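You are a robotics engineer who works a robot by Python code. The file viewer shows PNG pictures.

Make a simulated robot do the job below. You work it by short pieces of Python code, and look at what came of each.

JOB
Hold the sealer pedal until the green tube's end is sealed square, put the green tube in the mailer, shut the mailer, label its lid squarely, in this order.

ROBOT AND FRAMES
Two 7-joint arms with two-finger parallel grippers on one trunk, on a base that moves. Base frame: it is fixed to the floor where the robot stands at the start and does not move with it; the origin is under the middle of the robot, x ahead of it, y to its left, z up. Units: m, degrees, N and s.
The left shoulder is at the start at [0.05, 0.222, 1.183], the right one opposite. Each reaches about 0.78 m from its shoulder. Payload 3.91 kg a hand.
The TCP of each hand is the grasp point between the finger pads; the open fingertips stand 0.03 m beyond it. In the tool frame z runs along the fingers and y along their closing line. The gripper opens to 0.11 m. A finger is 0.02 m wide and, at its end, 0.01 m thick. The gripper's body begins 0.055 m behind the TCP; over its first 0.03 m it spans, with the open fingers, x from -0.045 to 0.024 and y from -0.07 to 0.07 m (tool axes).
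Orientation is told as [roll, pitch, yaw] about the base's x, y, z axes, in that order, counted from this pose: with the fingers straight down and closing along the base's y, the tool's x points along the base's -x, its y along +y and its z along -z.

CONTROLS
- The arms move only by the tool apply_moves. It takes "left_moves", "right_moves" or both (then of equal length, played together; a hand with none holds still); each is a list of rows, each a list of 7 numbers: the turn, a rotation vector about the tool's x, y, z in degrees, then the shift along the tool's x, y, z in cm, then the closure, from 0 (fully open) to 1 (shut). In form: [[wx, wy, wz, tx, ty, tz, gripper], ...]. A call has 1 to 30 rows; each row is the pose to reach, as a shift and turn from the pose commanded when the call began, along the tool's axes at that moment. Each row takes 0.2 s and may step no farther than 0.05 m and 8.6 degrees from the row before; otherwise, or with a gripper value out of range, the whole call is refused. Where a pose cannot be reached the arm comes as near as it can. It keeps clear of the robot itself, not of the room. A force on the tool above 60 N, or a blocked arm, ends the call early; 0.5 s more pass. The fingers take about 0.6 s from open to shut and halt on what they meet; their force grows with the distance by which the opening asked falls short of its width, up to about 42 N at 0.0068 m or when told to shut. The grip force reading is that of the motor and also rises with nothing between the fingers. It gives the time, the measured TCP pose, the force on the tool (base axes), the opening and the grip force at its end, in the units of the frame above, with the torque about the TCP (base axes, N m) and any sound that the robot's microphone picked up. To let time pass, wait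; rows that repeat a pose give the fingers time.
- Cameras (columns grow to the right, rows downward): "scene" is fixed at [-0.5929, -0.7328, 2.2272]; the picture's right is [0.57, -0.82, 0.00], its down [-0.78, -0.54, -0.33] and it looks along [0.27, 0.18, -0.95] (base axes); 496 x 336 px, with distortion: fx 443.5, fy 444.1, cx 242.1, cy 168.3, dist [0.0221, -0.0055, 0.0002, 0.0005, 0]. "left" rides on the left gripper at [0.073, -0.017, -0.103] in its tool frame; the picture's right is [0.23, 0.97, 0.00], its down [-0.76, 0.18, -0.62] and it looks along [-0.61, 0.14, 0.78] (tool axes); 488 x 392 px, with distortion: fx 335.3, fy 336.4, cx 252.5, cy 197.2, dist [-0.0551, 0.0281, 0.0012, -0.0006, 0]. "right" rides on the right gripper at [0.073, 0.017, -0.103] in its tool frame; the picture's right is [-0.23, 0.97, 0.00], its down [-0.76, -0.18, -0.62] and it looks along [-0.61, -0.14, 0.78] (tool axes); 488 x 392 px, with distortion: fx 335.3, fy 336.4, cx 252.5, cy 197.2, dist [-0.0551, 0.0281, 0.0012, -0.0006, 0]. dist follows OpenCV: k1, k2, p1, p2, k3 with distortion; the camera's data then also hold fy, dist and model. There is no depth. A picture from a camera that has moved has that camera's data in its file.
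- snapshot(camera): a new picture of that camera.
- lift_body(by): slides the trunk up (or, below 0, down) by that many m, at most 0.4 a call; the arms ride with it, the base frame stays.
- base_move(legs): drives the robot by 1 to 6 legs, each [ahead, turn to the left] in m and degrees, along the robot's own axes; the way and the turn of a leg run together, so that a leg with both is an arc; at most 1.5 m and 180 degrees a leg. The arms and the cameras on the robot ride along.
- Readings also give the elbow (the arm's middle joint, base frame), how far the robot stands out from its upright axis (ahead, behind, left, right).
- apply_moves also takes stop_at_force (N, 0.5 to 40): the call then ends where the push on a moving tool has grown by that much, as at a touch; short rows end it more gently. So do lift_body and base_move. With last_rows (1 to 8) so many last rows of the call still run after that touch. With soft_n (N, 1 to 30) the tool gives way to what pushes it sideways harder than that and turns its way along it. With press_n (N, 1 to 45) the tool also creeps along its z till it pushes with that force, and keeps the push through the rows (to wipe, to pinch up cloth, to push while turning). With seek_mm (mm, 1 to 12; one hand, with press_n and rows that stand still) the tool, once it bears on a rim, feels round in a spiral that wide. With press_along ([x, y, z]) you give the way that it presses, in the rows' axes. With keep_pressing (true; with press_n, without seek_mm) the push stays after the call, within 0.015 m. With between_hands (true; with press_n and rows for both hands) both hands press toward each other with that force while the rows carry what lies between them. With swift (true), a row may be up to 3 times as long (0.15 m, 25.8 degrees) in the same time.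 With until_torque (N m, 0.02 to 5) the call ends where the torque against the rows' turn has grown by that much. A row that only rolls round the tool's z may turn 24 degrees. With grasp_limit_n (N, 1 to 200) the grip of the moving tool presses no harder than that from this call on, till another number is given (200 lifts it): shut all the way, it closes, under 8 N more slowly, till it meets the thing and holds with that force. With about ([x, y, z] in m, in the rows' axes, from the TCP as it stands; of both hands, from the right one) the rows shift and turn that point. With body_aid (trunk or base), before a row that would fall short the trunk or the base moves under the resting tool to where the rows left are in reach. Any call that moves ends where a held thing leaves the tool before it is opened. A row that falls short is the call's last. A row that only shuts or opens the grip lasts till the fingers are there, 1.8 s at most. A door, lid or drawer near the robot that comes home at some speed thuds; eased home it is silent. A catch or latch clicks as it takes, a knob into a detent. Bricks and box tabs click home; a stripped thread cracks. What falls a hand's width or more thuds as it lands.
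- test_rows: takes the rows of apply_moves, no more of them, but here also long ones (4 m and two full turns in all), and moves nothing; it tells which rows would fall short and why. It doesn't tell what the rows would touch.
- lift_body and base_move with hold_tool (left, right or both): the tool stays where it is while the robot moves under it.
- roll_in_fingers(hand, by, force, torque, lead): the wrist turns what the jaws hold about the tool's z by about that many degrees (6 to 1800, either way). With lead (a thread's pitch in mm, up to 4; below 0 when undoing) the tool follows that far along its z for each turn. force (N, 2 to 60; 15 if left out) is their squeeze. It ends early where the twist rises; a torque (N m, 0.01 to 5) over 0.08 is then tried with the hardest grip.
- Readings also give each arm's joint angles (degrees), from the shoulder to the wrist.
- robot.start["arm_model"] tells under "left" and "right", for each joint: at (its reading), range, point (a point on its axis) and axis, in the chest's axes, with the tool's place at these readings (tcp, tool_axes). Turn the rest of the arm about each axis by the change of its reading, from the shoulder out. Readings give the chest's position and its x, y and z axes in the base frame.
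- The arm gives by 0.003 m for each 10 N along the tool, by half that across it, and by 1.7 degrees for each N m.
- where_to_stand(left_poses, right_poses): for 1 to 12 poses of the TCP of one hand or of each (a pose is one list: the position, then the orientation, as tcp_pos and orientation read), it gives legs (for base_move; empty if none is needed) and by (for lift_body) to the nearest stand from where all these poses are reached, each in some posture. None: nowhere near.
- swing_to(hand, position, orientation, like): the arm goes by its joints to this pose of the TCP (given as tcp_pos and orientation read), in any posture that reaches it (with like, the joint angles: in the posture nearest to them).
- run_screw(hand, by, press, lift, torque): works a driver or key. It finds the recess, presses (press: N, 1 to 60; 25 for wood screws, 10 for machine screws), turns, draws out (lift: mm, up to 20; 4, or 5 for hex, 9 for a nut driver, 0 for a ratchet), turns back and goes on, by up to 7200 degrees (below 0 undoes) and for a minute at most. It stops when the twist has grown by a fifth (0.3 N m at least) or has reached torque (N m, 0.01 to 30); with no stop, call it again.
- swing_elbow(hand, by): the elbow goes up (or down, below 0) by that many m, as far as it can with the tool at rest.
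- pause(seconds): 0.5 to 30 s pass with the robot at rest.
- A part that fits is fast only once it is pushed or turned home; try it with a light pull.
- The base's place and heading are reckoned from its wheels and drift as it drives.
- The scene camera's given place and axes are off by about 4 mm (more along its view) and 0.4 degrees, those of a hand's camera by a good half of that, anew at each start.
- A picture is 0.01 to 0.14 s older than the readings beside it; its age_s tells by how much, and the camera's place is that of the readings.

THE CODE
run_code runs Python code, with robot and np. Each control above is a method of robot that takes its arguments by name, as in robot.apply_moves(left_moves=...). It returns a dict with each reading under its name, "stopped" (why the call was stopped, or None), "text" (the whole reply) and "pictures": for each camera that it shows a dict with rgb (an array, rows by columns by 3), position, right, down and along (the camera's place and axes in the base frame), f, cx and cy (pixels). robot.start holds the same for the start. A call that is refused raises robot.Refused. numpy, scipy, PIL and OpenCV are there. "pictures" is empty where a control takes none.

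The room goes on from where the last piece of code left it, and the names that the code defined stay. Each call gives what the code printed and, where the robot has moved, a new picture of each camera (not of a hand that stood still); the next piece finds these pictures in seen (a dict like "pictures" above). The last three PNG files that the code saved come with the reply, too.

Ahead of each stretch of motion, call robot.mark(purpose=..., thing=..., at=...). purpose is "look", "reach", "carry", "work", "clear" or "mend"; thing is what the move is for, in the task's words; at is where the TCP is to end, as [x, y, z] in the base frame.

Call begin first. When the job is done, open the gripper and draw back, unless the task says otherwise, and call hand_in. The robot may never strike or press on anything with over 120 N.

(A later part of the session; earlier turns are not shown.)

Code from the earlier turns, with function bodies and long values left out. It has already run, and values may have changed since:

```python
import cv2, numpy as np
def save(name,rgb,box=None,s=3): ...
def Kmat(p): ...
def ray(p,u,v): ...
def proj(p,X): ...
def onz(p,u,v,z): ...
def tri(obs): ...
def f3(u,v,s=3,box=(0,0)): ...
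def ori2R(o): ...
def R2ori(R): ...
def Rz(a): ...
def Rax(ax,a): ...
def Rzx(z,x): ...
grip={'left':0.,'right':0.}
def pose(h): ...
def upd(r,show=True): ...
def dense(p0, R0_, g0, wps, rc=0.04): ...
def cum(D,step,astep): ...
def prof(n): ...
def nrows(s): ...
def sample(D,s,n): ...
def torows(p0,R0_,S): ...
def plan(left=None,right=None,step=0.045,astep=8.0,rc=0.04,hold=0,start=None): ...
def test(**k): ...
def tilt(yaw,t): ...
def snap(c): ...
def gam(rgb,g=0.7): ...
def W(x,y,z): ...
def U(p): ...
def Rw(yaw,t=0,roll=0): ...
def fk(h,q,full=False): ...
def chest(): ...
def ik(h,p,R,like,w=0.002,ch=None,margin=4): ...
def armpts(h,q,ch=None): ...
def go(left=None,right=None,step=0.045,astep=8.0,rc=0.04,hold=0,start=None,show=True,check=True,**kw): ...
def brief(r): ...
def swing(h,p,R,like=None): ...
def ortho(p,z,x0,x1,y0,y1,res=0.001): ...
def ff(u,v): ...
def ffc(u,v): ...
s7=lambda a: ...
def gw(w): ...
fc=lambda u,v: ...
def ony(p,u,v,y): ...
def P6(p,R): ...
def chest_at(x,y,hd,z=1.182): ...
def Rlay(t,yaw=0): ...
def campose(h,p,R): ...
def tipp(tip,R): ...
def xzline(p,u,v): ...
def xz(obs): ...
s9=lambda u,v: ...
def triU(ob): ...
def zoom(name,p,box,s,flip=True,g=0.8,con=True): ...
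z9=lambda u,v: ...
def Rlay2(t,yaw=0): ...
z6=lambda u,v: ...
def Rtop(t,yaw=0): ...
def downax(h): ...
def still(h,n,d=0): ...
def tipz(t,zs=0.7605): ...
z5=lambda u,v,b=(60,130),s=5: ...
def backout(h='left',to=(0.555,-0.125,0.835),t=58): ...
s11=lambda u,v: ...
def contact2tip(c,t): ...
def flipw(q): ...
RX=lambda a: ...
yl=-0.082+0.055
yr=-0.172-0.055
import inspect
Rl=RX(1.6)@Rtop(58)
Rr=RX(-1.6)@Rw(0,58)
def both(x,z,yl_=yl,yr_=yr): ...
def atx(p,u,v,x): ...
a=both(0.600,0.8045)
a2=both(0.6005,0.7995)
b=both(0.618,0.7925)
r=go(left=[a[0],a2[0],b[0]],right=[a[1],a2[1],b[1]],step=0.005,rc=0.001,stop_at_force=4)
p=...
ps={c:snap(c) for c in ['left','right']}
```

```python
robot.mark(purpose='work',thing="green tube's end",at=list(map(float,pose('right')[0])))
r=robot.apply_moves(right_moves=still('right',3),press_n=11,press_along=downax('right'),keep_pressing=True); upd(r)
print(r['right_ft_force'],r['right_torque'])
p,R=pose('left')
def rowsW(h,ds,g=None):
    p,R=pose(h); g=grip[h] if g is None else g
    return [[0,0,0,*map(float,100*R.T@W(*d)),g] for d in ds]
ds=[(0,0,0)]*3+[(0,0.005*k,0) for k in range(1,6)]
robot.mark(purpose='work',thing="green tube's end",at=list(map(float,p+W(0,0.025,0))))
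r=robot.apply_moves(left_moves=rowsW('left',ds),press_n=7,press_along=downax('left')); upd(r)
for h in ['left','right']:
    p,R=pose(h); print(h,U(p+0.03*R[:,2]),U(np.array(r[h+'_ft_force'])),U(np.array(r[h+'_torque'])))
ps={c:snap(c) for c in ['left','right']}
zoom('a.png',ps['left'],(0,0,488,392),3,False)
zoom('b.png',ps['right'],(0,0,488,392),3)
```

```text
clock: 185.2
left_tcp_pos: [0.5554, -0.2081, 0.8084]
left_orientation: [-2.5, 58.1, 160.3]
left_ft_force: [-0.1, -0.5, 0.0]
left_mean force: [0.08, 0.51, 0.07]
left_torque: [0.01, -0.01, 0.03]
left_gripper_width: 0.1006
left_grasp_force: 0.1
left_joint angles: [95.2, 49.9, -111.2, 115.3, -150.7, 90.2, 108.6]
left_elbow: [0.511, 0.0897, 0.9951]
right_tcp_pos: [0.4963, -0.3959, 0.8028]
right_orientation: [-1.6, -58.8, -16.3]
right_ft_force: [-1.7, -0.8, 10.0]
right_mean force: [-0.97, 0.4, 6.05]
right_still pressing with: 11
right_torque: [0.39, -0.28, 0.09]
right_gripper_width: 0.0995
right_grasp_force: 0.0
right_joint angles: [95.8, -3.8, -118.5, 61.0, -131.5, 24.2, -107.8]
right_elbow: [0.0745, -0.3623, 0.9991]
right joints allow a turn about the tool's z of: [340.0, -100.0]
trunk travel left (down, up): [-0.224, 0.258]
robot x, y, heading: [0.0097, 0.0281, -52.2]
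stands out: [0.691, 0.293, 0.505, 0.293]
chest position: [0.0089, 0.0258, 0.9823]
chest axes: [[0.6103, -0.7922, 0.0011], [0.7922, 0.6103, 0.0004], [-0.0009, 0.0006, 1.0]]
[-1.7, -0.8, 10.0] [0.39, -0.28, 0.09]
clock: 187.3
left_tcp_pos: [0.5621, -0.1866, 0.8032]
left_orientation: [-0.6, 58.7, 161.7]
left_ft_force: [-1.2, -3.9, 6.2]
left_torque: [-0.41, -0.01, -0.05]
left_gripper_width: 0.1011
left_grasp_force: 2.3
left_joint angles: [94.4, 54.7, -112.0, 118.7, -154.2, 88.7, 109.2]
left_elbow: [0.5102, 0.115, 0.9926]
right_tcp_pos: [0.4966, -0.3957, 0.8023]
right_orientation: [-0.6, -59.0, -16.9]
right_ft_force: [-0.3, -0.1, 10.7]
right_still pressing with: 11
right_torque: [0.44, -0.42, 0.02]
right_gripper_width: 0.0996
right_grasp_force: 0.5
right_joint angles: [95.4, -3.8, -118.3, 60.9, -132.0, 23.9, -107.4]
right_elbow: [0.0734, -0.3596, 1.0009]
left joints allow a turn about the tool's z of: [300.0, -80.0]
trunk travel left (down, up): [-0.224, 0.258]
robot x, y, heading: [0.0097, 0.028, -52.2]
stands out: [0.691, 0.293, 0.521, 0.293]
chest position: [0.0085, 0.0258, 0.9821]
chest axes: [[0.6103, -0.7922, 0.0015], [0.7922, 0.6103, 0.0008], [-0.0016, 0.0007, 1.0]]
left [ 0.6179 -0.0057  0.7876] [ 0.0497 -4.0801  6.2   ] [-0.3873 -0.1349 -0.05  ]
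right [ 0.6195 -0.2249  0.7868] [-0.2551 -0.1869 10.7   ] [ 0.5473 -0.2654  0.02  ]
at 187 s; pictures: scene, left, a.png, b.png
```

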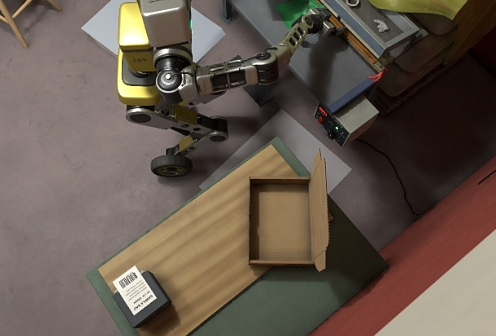

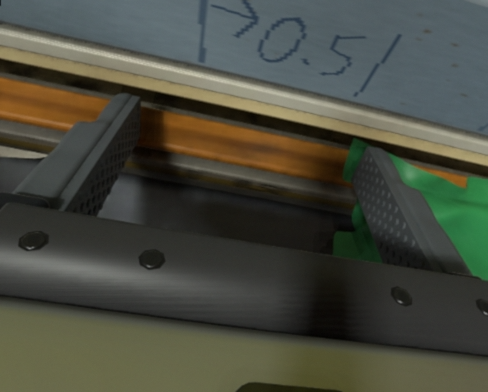

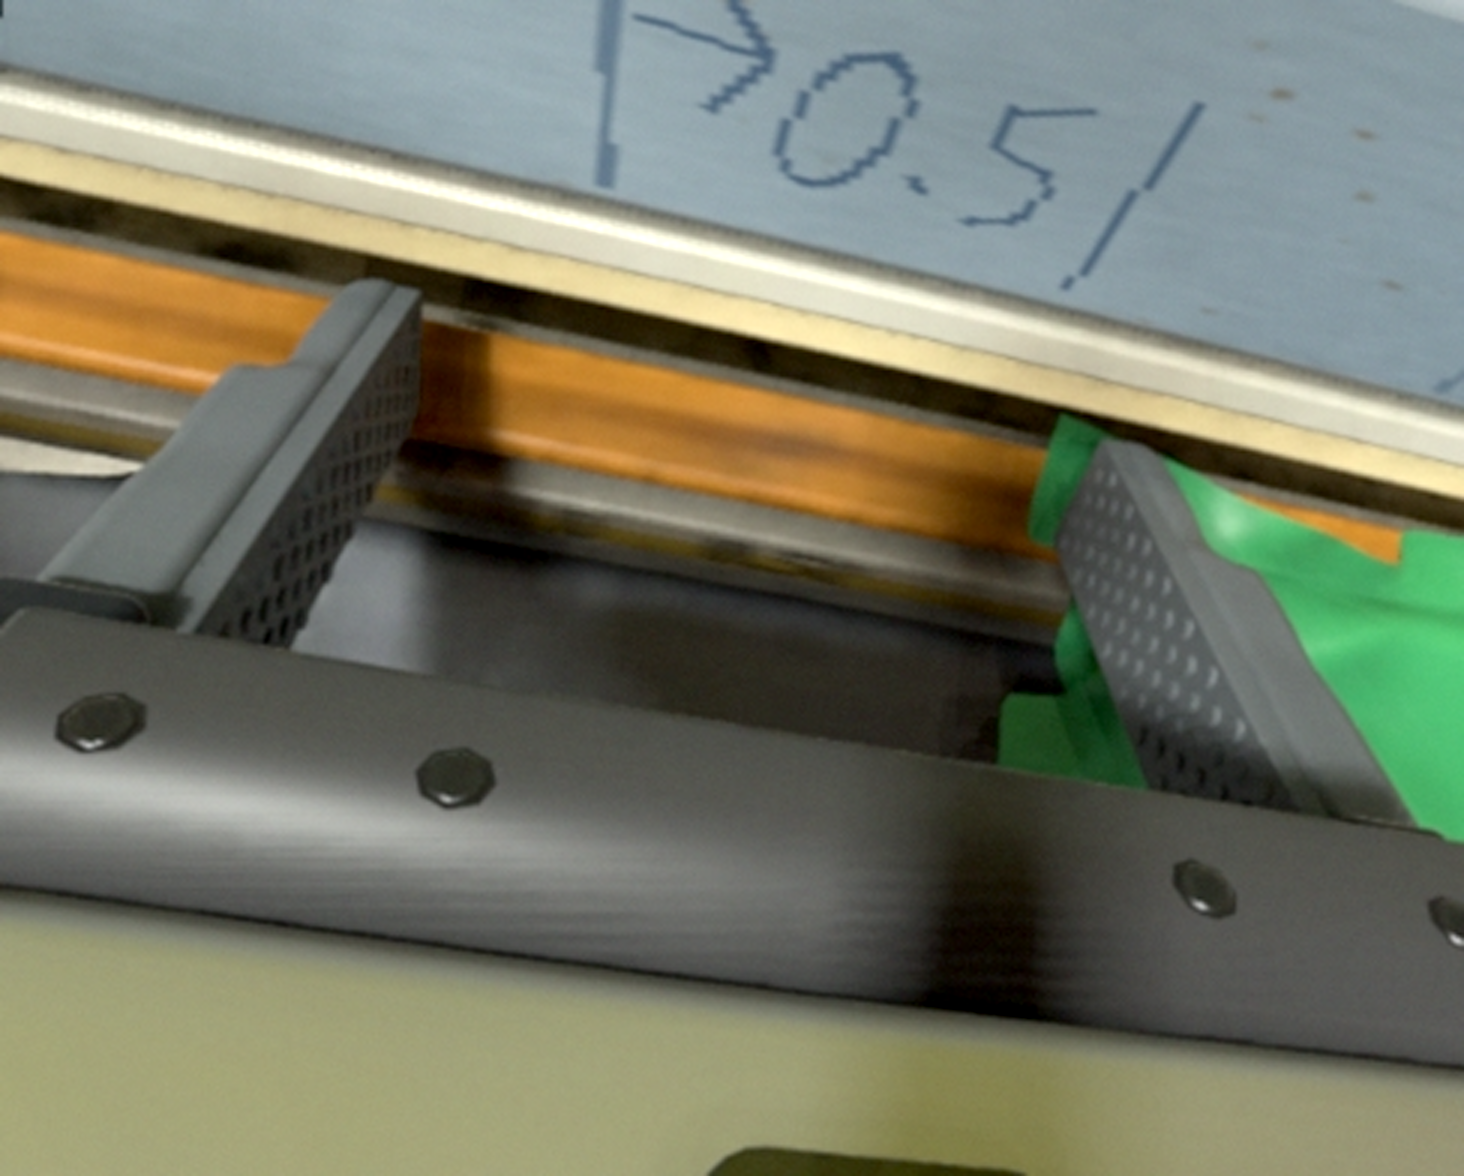

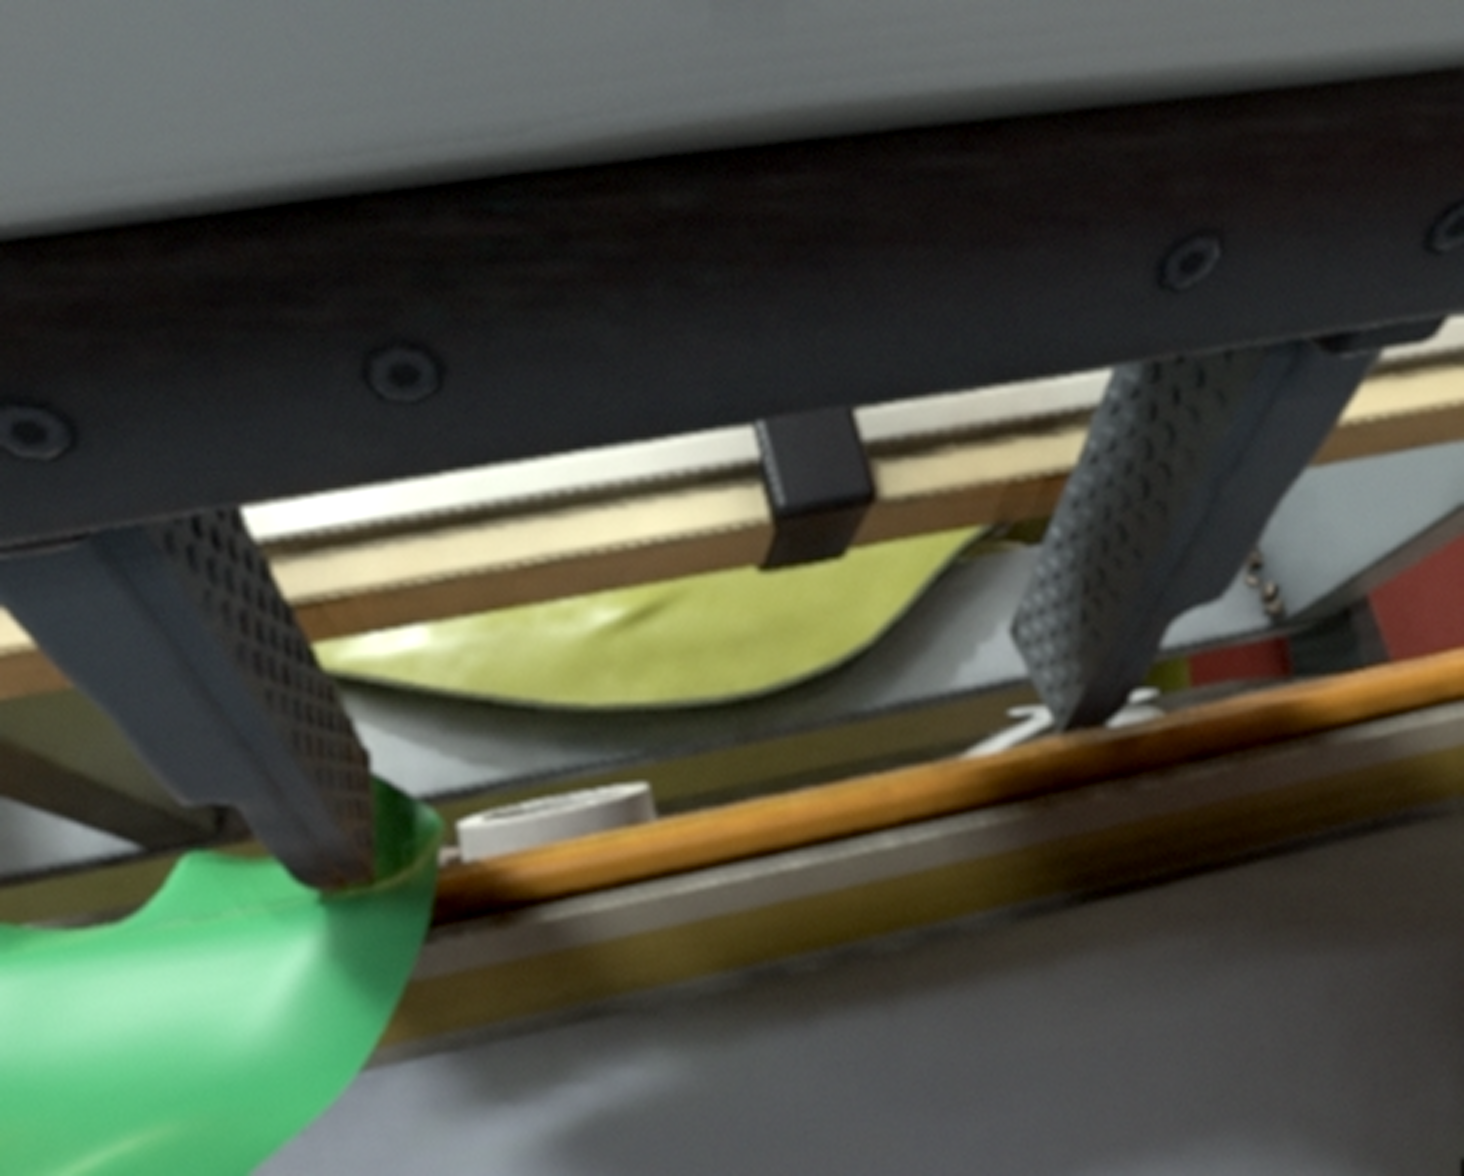

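```python
def rep(r):
    upd(r,False)
    for h in ['left','right']:
        p,R=pose(h); print(h,'tip',U(p+0.03*R[:,2]).round(4),'F',U(np.array(r[h+'_ft_force'])).round(1),'T',U(np.array(r[h+'_torque'])).round(2),'w',r[h+'_gripper_width'])
    print('t',r['clock'],r['stopped'])
p,R=pose('left')
ds=[(0,0.005*k,0) for k in range(1,5)]
robot.mark(purpose='work',thing="green tube's end",at=list(map(float,p+W(0,0.02,0))))
r=robot.apply_moves(left_moves=rowsW('left',ds),press_n=7,press_along=downax('left')); rep(r)
ps={c:snap(c) for c in ['left','right','scene']}
zoom('a.png',ps['left'],(0,0,488,392),3,False)
zoom('b.png',ps['right'],(0,0,488,392),3)
zoom('c.png',ps['scene'],(260,0,400,90),10,False)
```

```text
left tip [0.6156 0.013  0.7873] F [-0.9 -5.7  7.1] T [-0.76 -0.34 -0.33] w 0.1012
right tip [ 0.62   -0.2249  0.7876] F [-0.4  0.3 10.2] T [ 0.59 -0.22  0.03] w 0.0996
t 188.5 None
at 189 s; pictures: scene, left, a.png, b.png, c.png
```

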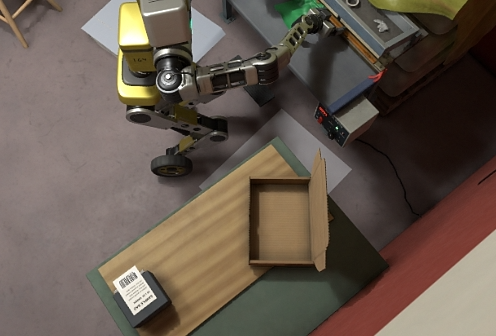

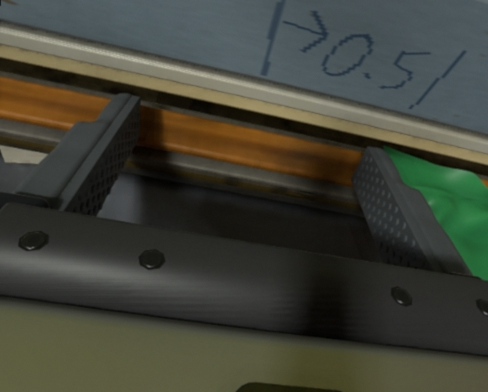

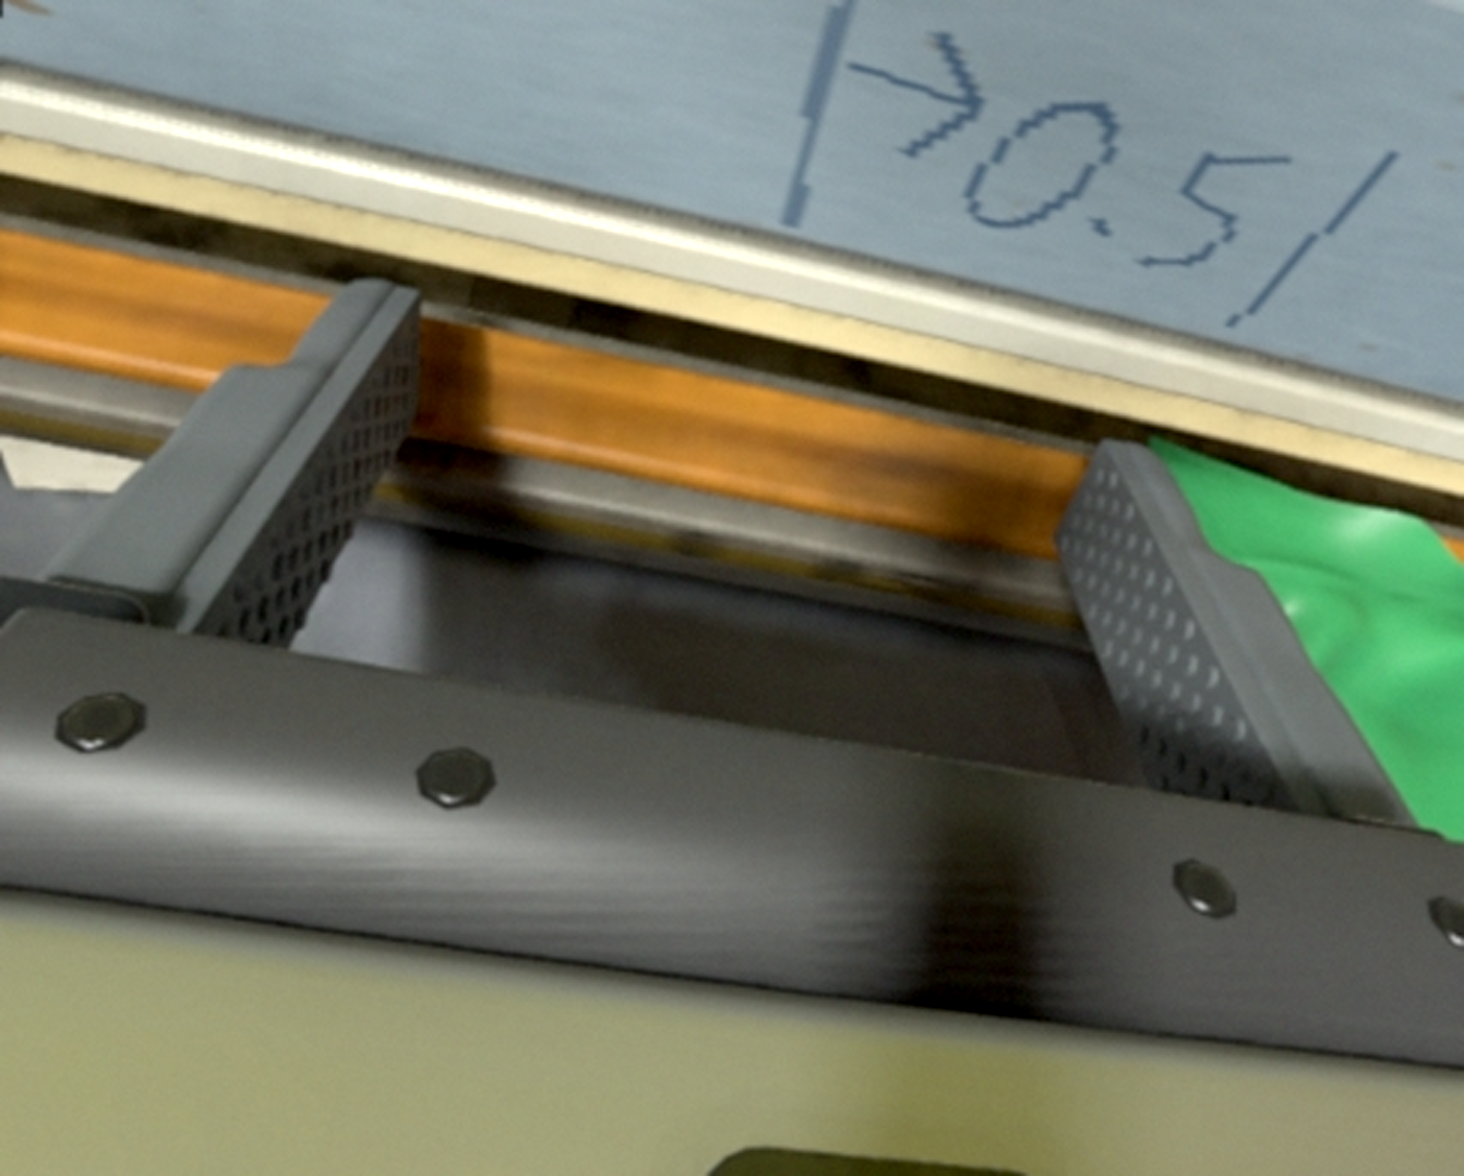

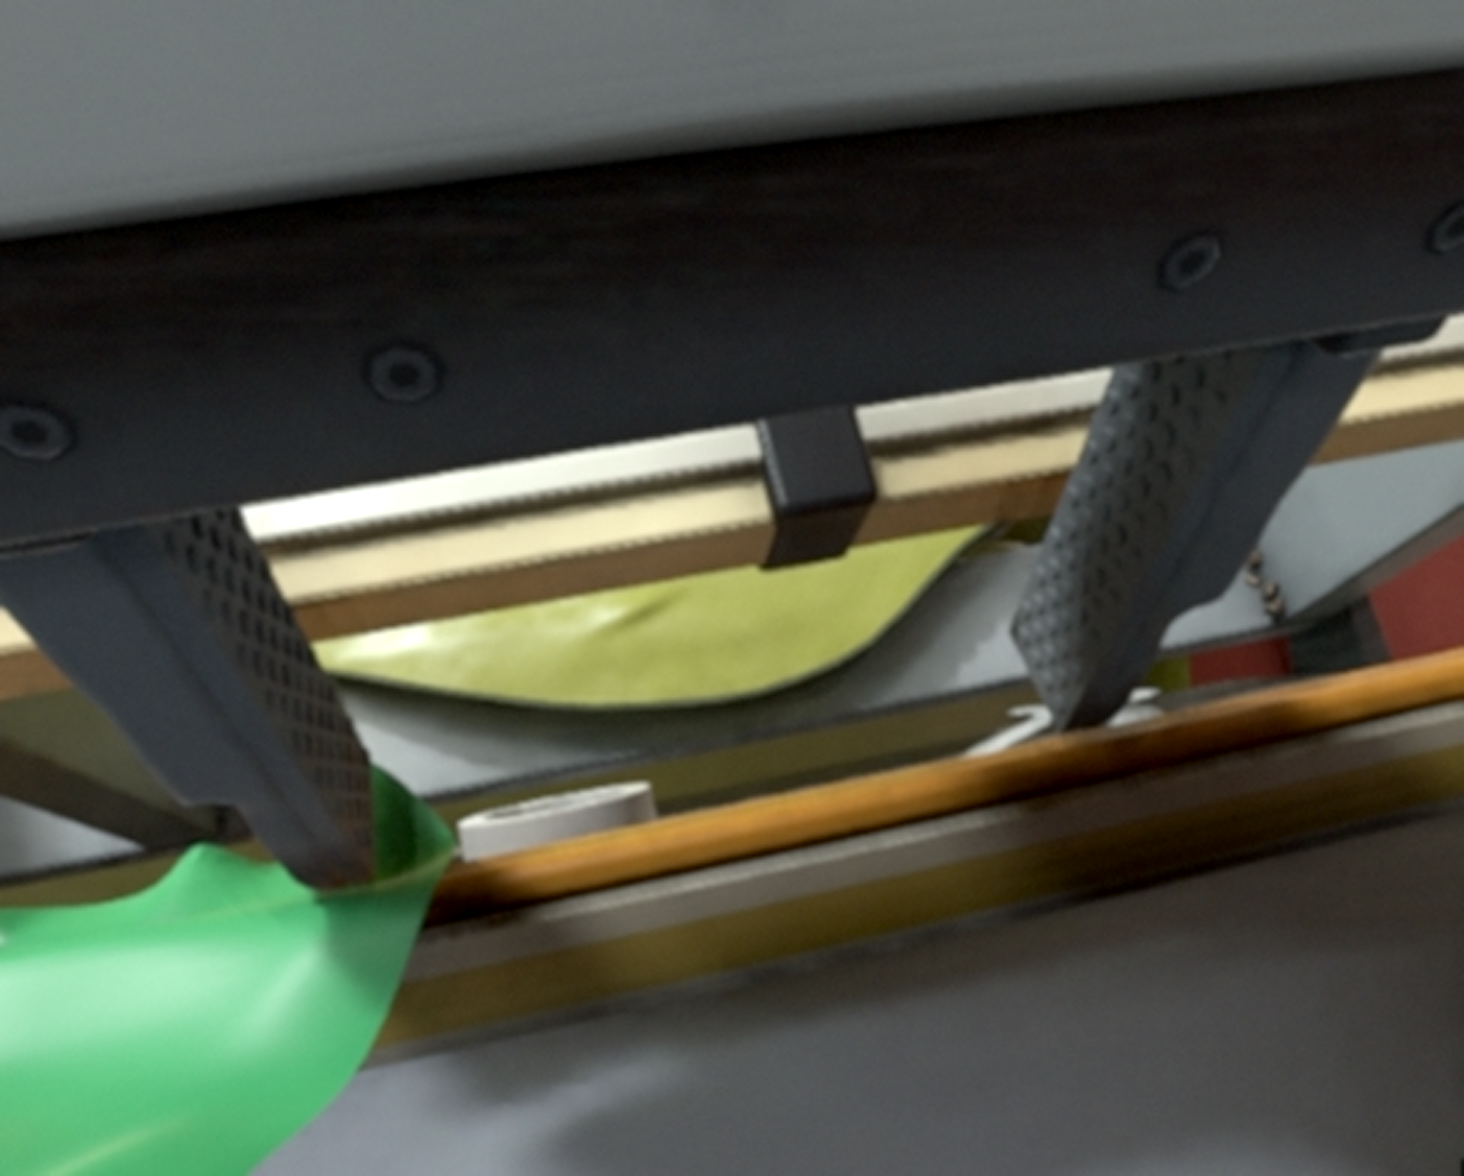

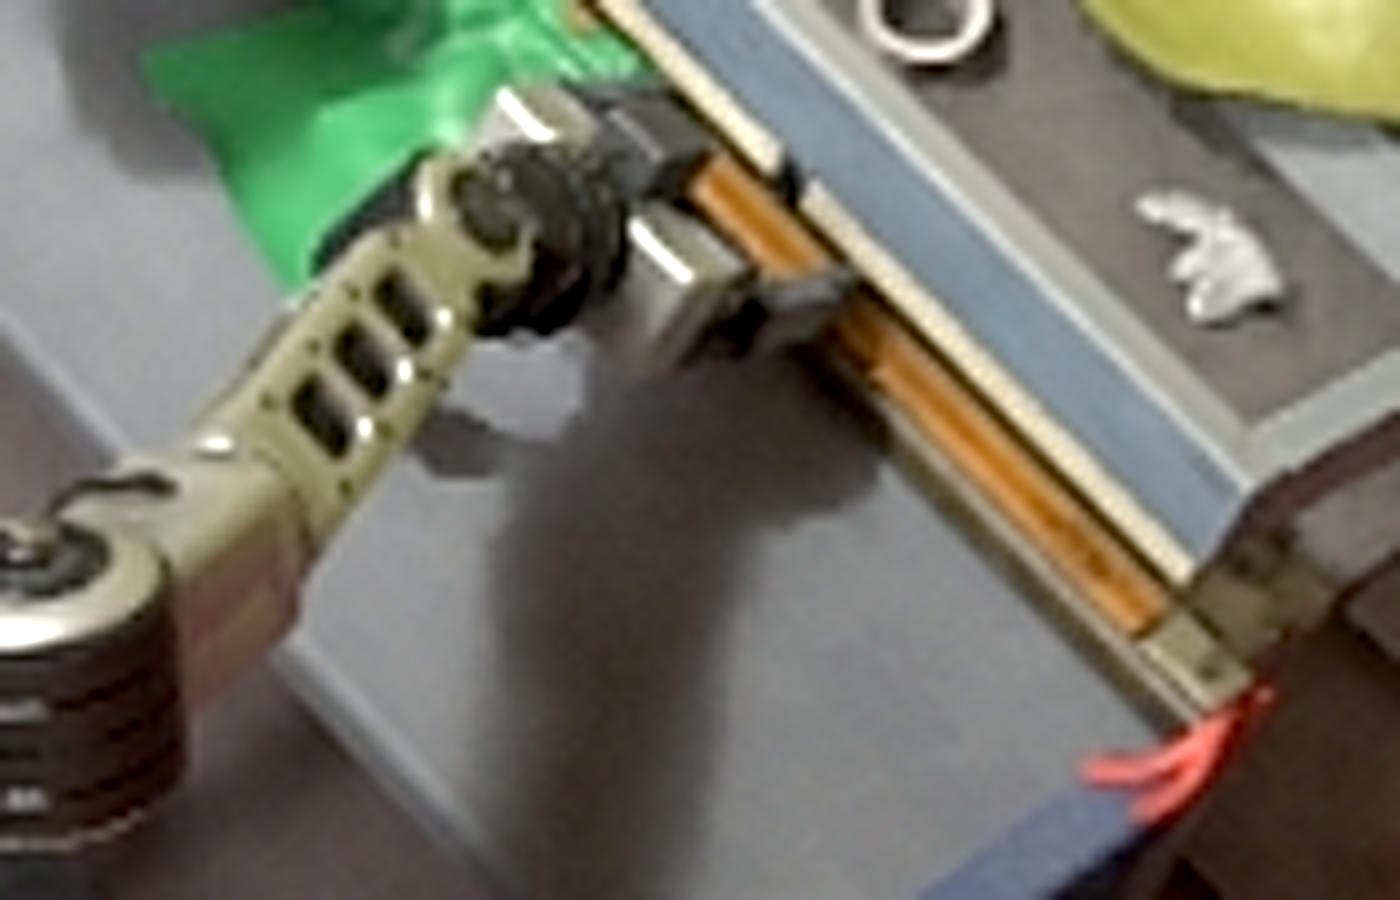

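```python
p=ps['left']
for nm,(u,v) in [('corner',(1150,437)),('e1',(1250,475)),('e2',(1330,503)),('e3',(1412,513)),('e4',(1463,563)),('strip far',(900,420)),('strip near',(900,525))]:
    print(nm,[U(onz(p,u/3,v/3,z)).round(4) if False else onz(p,u/3,v/3,z).round(4) for z in (0.779,0.785)])
p=ps['scene']
for nm,(u,v) in [('tail+',(140,50)),('tail mid',(215,160)),('tail-',(290,290)),('notch',(575,30))]:
    print(nm,onz(p,260+u/10,v/10,0.762).round(4))
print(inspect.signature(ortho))
```

```text
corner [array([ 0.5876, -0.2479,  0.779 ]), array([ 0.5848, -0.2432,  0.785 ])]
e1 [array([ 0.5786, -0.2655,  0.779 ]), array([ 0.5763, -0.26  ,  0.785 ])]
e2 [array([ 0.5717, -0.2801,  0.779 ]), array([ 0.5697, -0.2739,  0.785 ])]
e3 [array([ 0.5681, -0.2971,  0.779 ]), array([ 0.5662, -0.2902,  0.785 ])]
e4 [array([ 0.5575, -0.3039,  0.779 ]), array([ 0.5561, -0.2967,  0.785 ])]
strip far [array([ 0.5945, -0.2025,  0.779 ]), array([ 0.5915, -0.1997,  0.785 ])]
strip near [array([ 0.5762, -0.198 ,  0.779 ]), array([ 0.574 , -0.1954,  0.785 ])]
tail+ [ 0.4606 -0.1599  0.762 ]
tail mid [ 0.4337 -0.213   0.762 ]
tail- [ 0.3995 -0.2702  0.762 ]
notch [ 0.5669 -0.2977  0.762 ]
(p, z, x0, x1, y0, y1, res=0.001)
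at 189 s; pictures: none, as the robot has not moved
```

```python
p,R=pose('left')
Rl=Rtop(58)
w1=(p+np.array([0,0,0.004])+W(0,0.002,0),R,grip['left'])
w2=(p+np.array([0,0,0.004])+W(0,0.002,0)-0.035*R[:,2],R,grip['left'])
Rv=Rtop(52)
w3=(W(0.47,-0.045,0.885),Rv,grip['left'])
robot.mark(purpose='look',thing='green tube',at=list(map(float,w3[0])))
r=go(left=[w1,w2,w3],step=0.03,rc=0.003); rep(r)
ps={c:snap(c) for c in ['left','right','scene']}
zoom('a.png',ps['left'],(0,0,488,392),3,False)
zoom('b.png',ps['right'],(0,0,488,392),3)
```

```text
t 191.1 stopped: None
left U [ 0.4754 -0.0427  0.8788] ori [ -1.2  51.5 179.1] F [0.4 0.1 1.3] w 0.1005 g 0.1 q [109.7, 41.8, -107.2, 131.5, -125.1, 105.6, 119.5]
right U [ 0.5944 -0.2249  0.8032] ori [ -0.4 -58.8   0.8] F [-1.5  0.6 10.6] w 0.0996 g 0.7 q [95.5, -3.7, -118.3, 60.9, -131.9, 23.9, -107.4]
left tip [ 0.4989 -0.0425  0.8601] F [0.4 0.1 1.3] T [-0.02  0.   -0.02] w 0.1005
right tip [ 0.6201 -0.2247  0.7877] F [-1.5  0.6 10.6] T [ 0.59 -0.22  0.05] w 0.0996
t 191.1 None
at 191 s; pictures: scene, left, a.png, b.png
```

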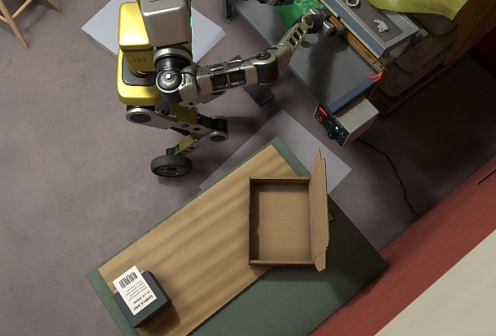

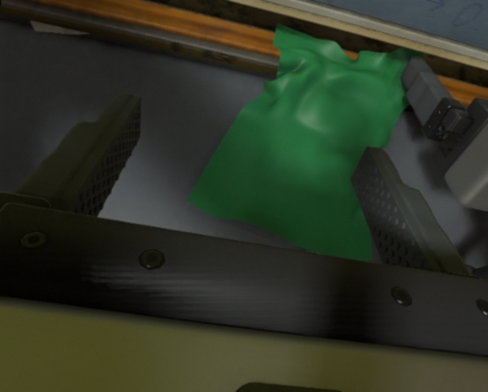

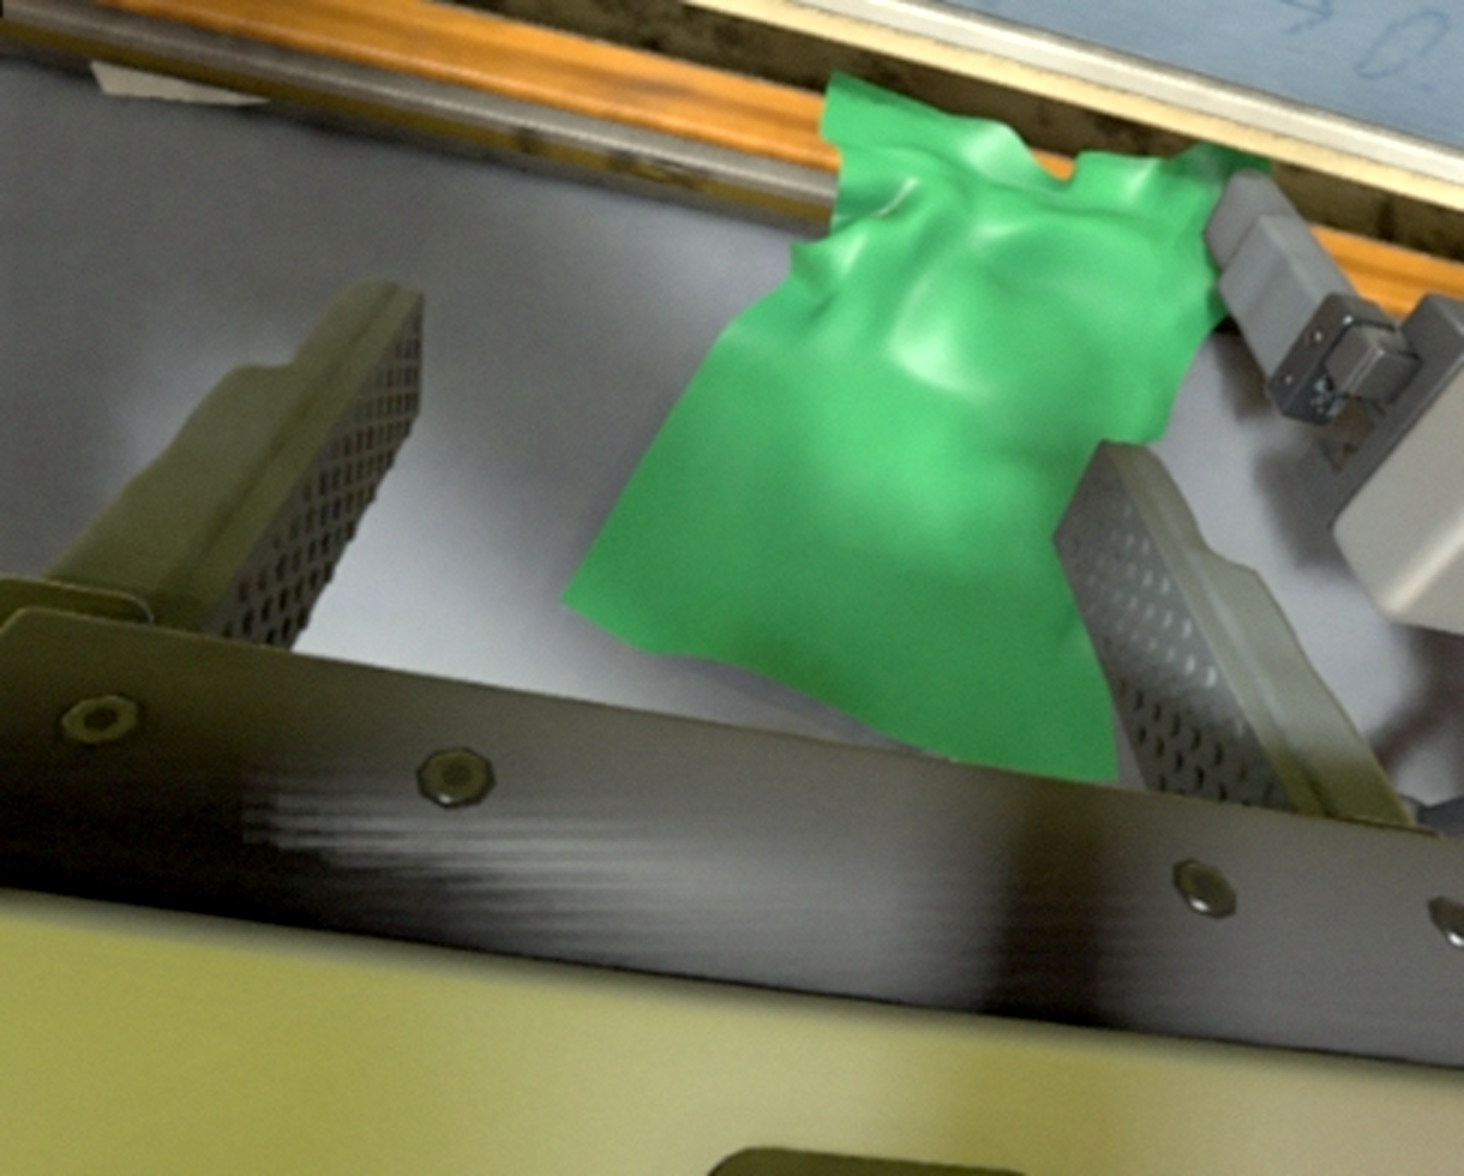

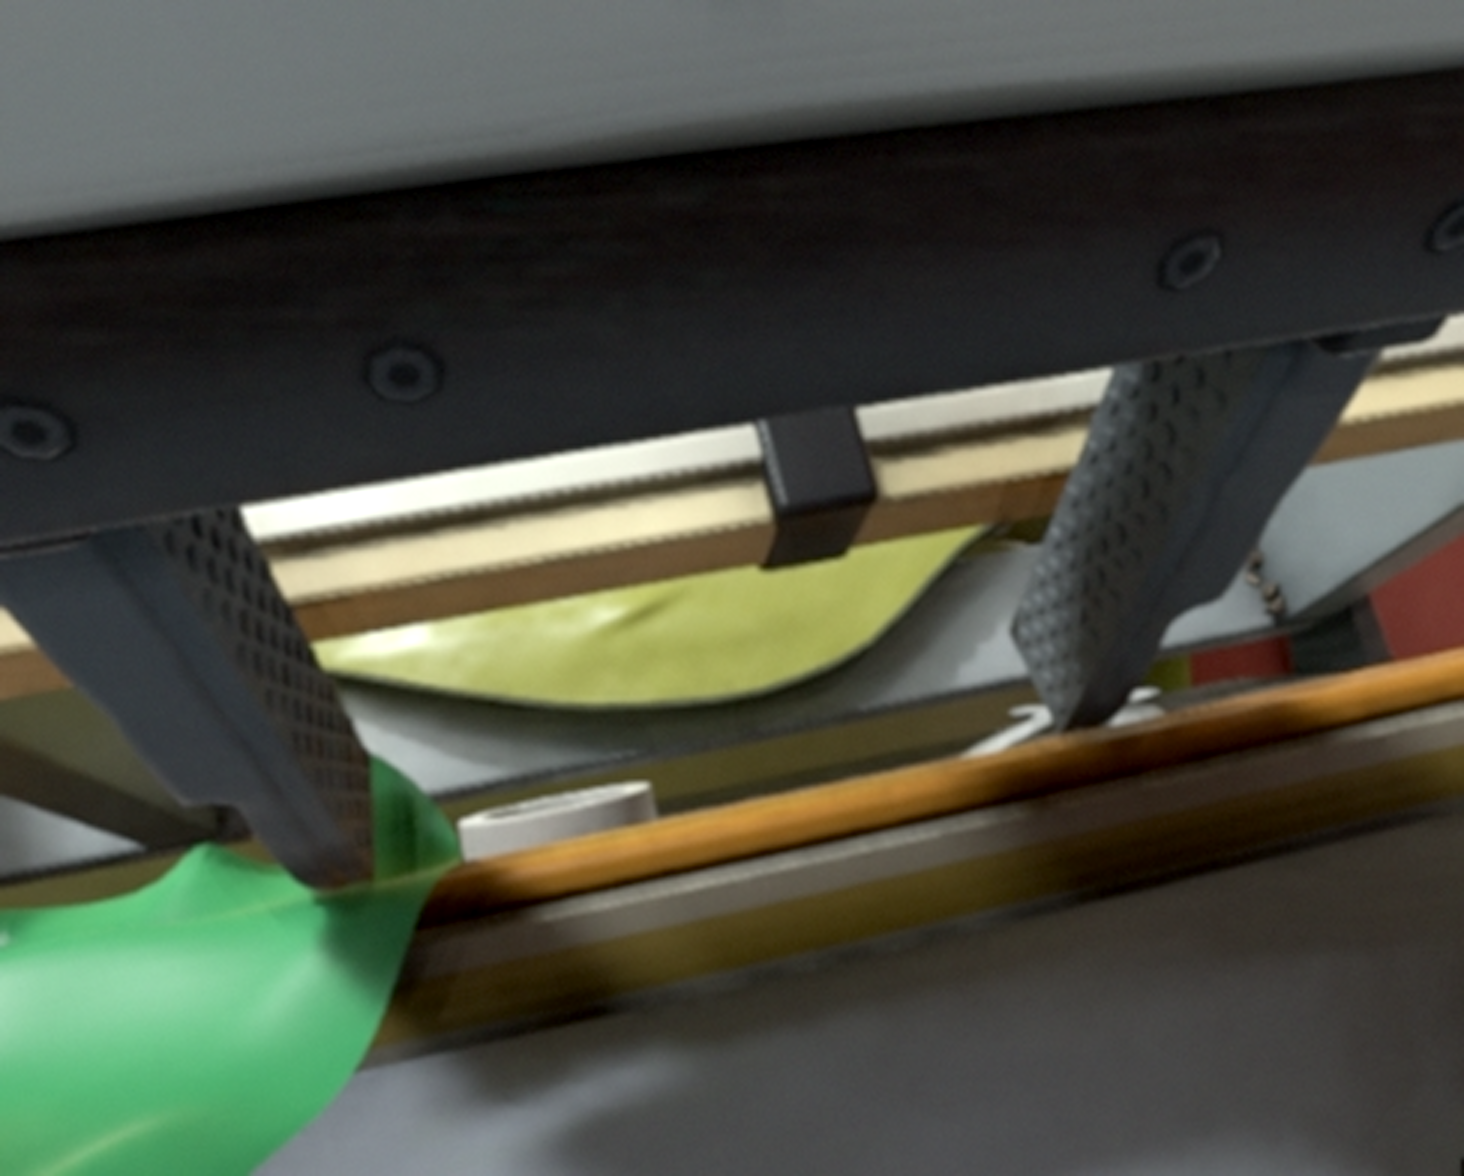

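```python
from PIL import Image
import cv2
imgs=[snap('left')['rgb'].astype(float) for k in range(6)]
p=dict(ps['left']); m=np.mean(imgs,0)
p['rgb']=np.clip(m,0,255).astype(np.uint8)
crop=m[10:275,170:440]
c=np.clip((crop/ crop.max())**0.8*255,0,255).astype(np.uint8)
Image.fromarray(cv2.resize(c,None,fx=5,fy=5,interpolation=cv2.INTER_CUBIC)).save('a.png')
# red channel contrast
rr=crop[...,0]; rr=np.clip((rr-10)/60,0,1)*255
Image.fromarray(cv2.resize(rr.astype(np.uint8),None,fx=5,fy=5,interpolation=cv2.INTER_CUBIC)).save('b.png')
def uz(p,u,v,z): return U(onz(p,u,v,z)).round(4)
for nm,(u,v) in [('corner+',(835,72)),('s1',(822,135)),('s2',(838,160)),('s3',(832,232)),('s4',(792,247)),('s5',(790,278)),('s6',(725,328)),('tail+',(563,598)),('t1',(640,650)),('t2',(740,662)),('t3',(930,752)),('r1',(1115,775)),('r2',(1165,430)),('r3',(1222,320)),('corner-',(1270,160)),('e',(1205,142)),('e',(1170,157)),('e',(1080,153)),('notch',(1068,178)),('e',(1005,125))]:
    print(nm,uz(p,u/3,v/3,0.765),uz(p,u/3,v/3,0.78))
s=ps['scene']
print('tail+ tri',triU([(p,563/3,598/3),(s,274.0,5.0)]) if True else '')
```

```text
corner+ [ 0.6499 -0.0596  0.765 ] [ 0.6365 -0.0575  0.78  ]
s1 [ 0.6282 -0.0585  0.765 ] [ 0.6162 -0.0565  0.78  ]
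s2 [ 0.6215 -0.0639  0.765 ] [ 0.6099 -0.0616  0.78  ]
s3 [ 0.5987 -0.065   0.765 ] [ 0.5886 -0.0627  0.78  ]
s4 [ 0.5915 -0.0548  0.765 ] [ 0.5818 -0.0531  0.78  ]
s5 [ 0.5822 -0.0556  0.765 ] [ 0.5732 -0.0538  0.78  ]
s6 [ 0.564  -0.0407  0.765 ] [ 0.556  -0.0399  0.78  ]
tail+ [ 0.4866 -0.0133  0.765 ] [ 0.4836 -0.0142  0.78  ]
t1 [ 0.4775 -0.0333  0.765 ] [ 0.475  -0.0329  0.78  ]
t2 [ 0.4787 -0.0573  0.765 ] [ 0.4761 -0.0554  0.78  ]
t3 [ 0.4646 -0.1068  0.765 ] [ 0.463  -0.1018  0.78  ]
r1 [ 0.4662 -0.1557  0.765 ] [ 0.4645 -0.1476  0.78  ]
r2 [ 0.562 -0.165  0.765] [ 0.5542 -0.1563  0.78  ]
r3 [ 0.6001 -0.1815  0.765 ] [ 0.5899 -0.1718  0.78  ]
corner- [ 0.6586 -0.1966  0.765 ] [ 0.6447 -0.1859  0.78  ]
e [ 0.6588 -0.1747  0.765 ] [ 0.6449 -0.1653  0.78  ]
e [ 0.6502 -0.1633  0.765 ] [ 0.6369 -0.1547  0.78  ]
e [ 0.6435 -0.1347  0.765 ] [ 0.6305 -0.1279  0.78  ]
notch [ 0.634  -0.1315  0.765 ] [ 0.6217 -0.1249  0.78  ]
e [ 0.6465 -0.1111  0.765 ] [ 0.6333 -0.1058  0.78  ]
tail+ tri (array([ 0.4864, -0.013 ,  0.7644]), 0.0004)
at 191 s; pictures: a.png, b.png
```

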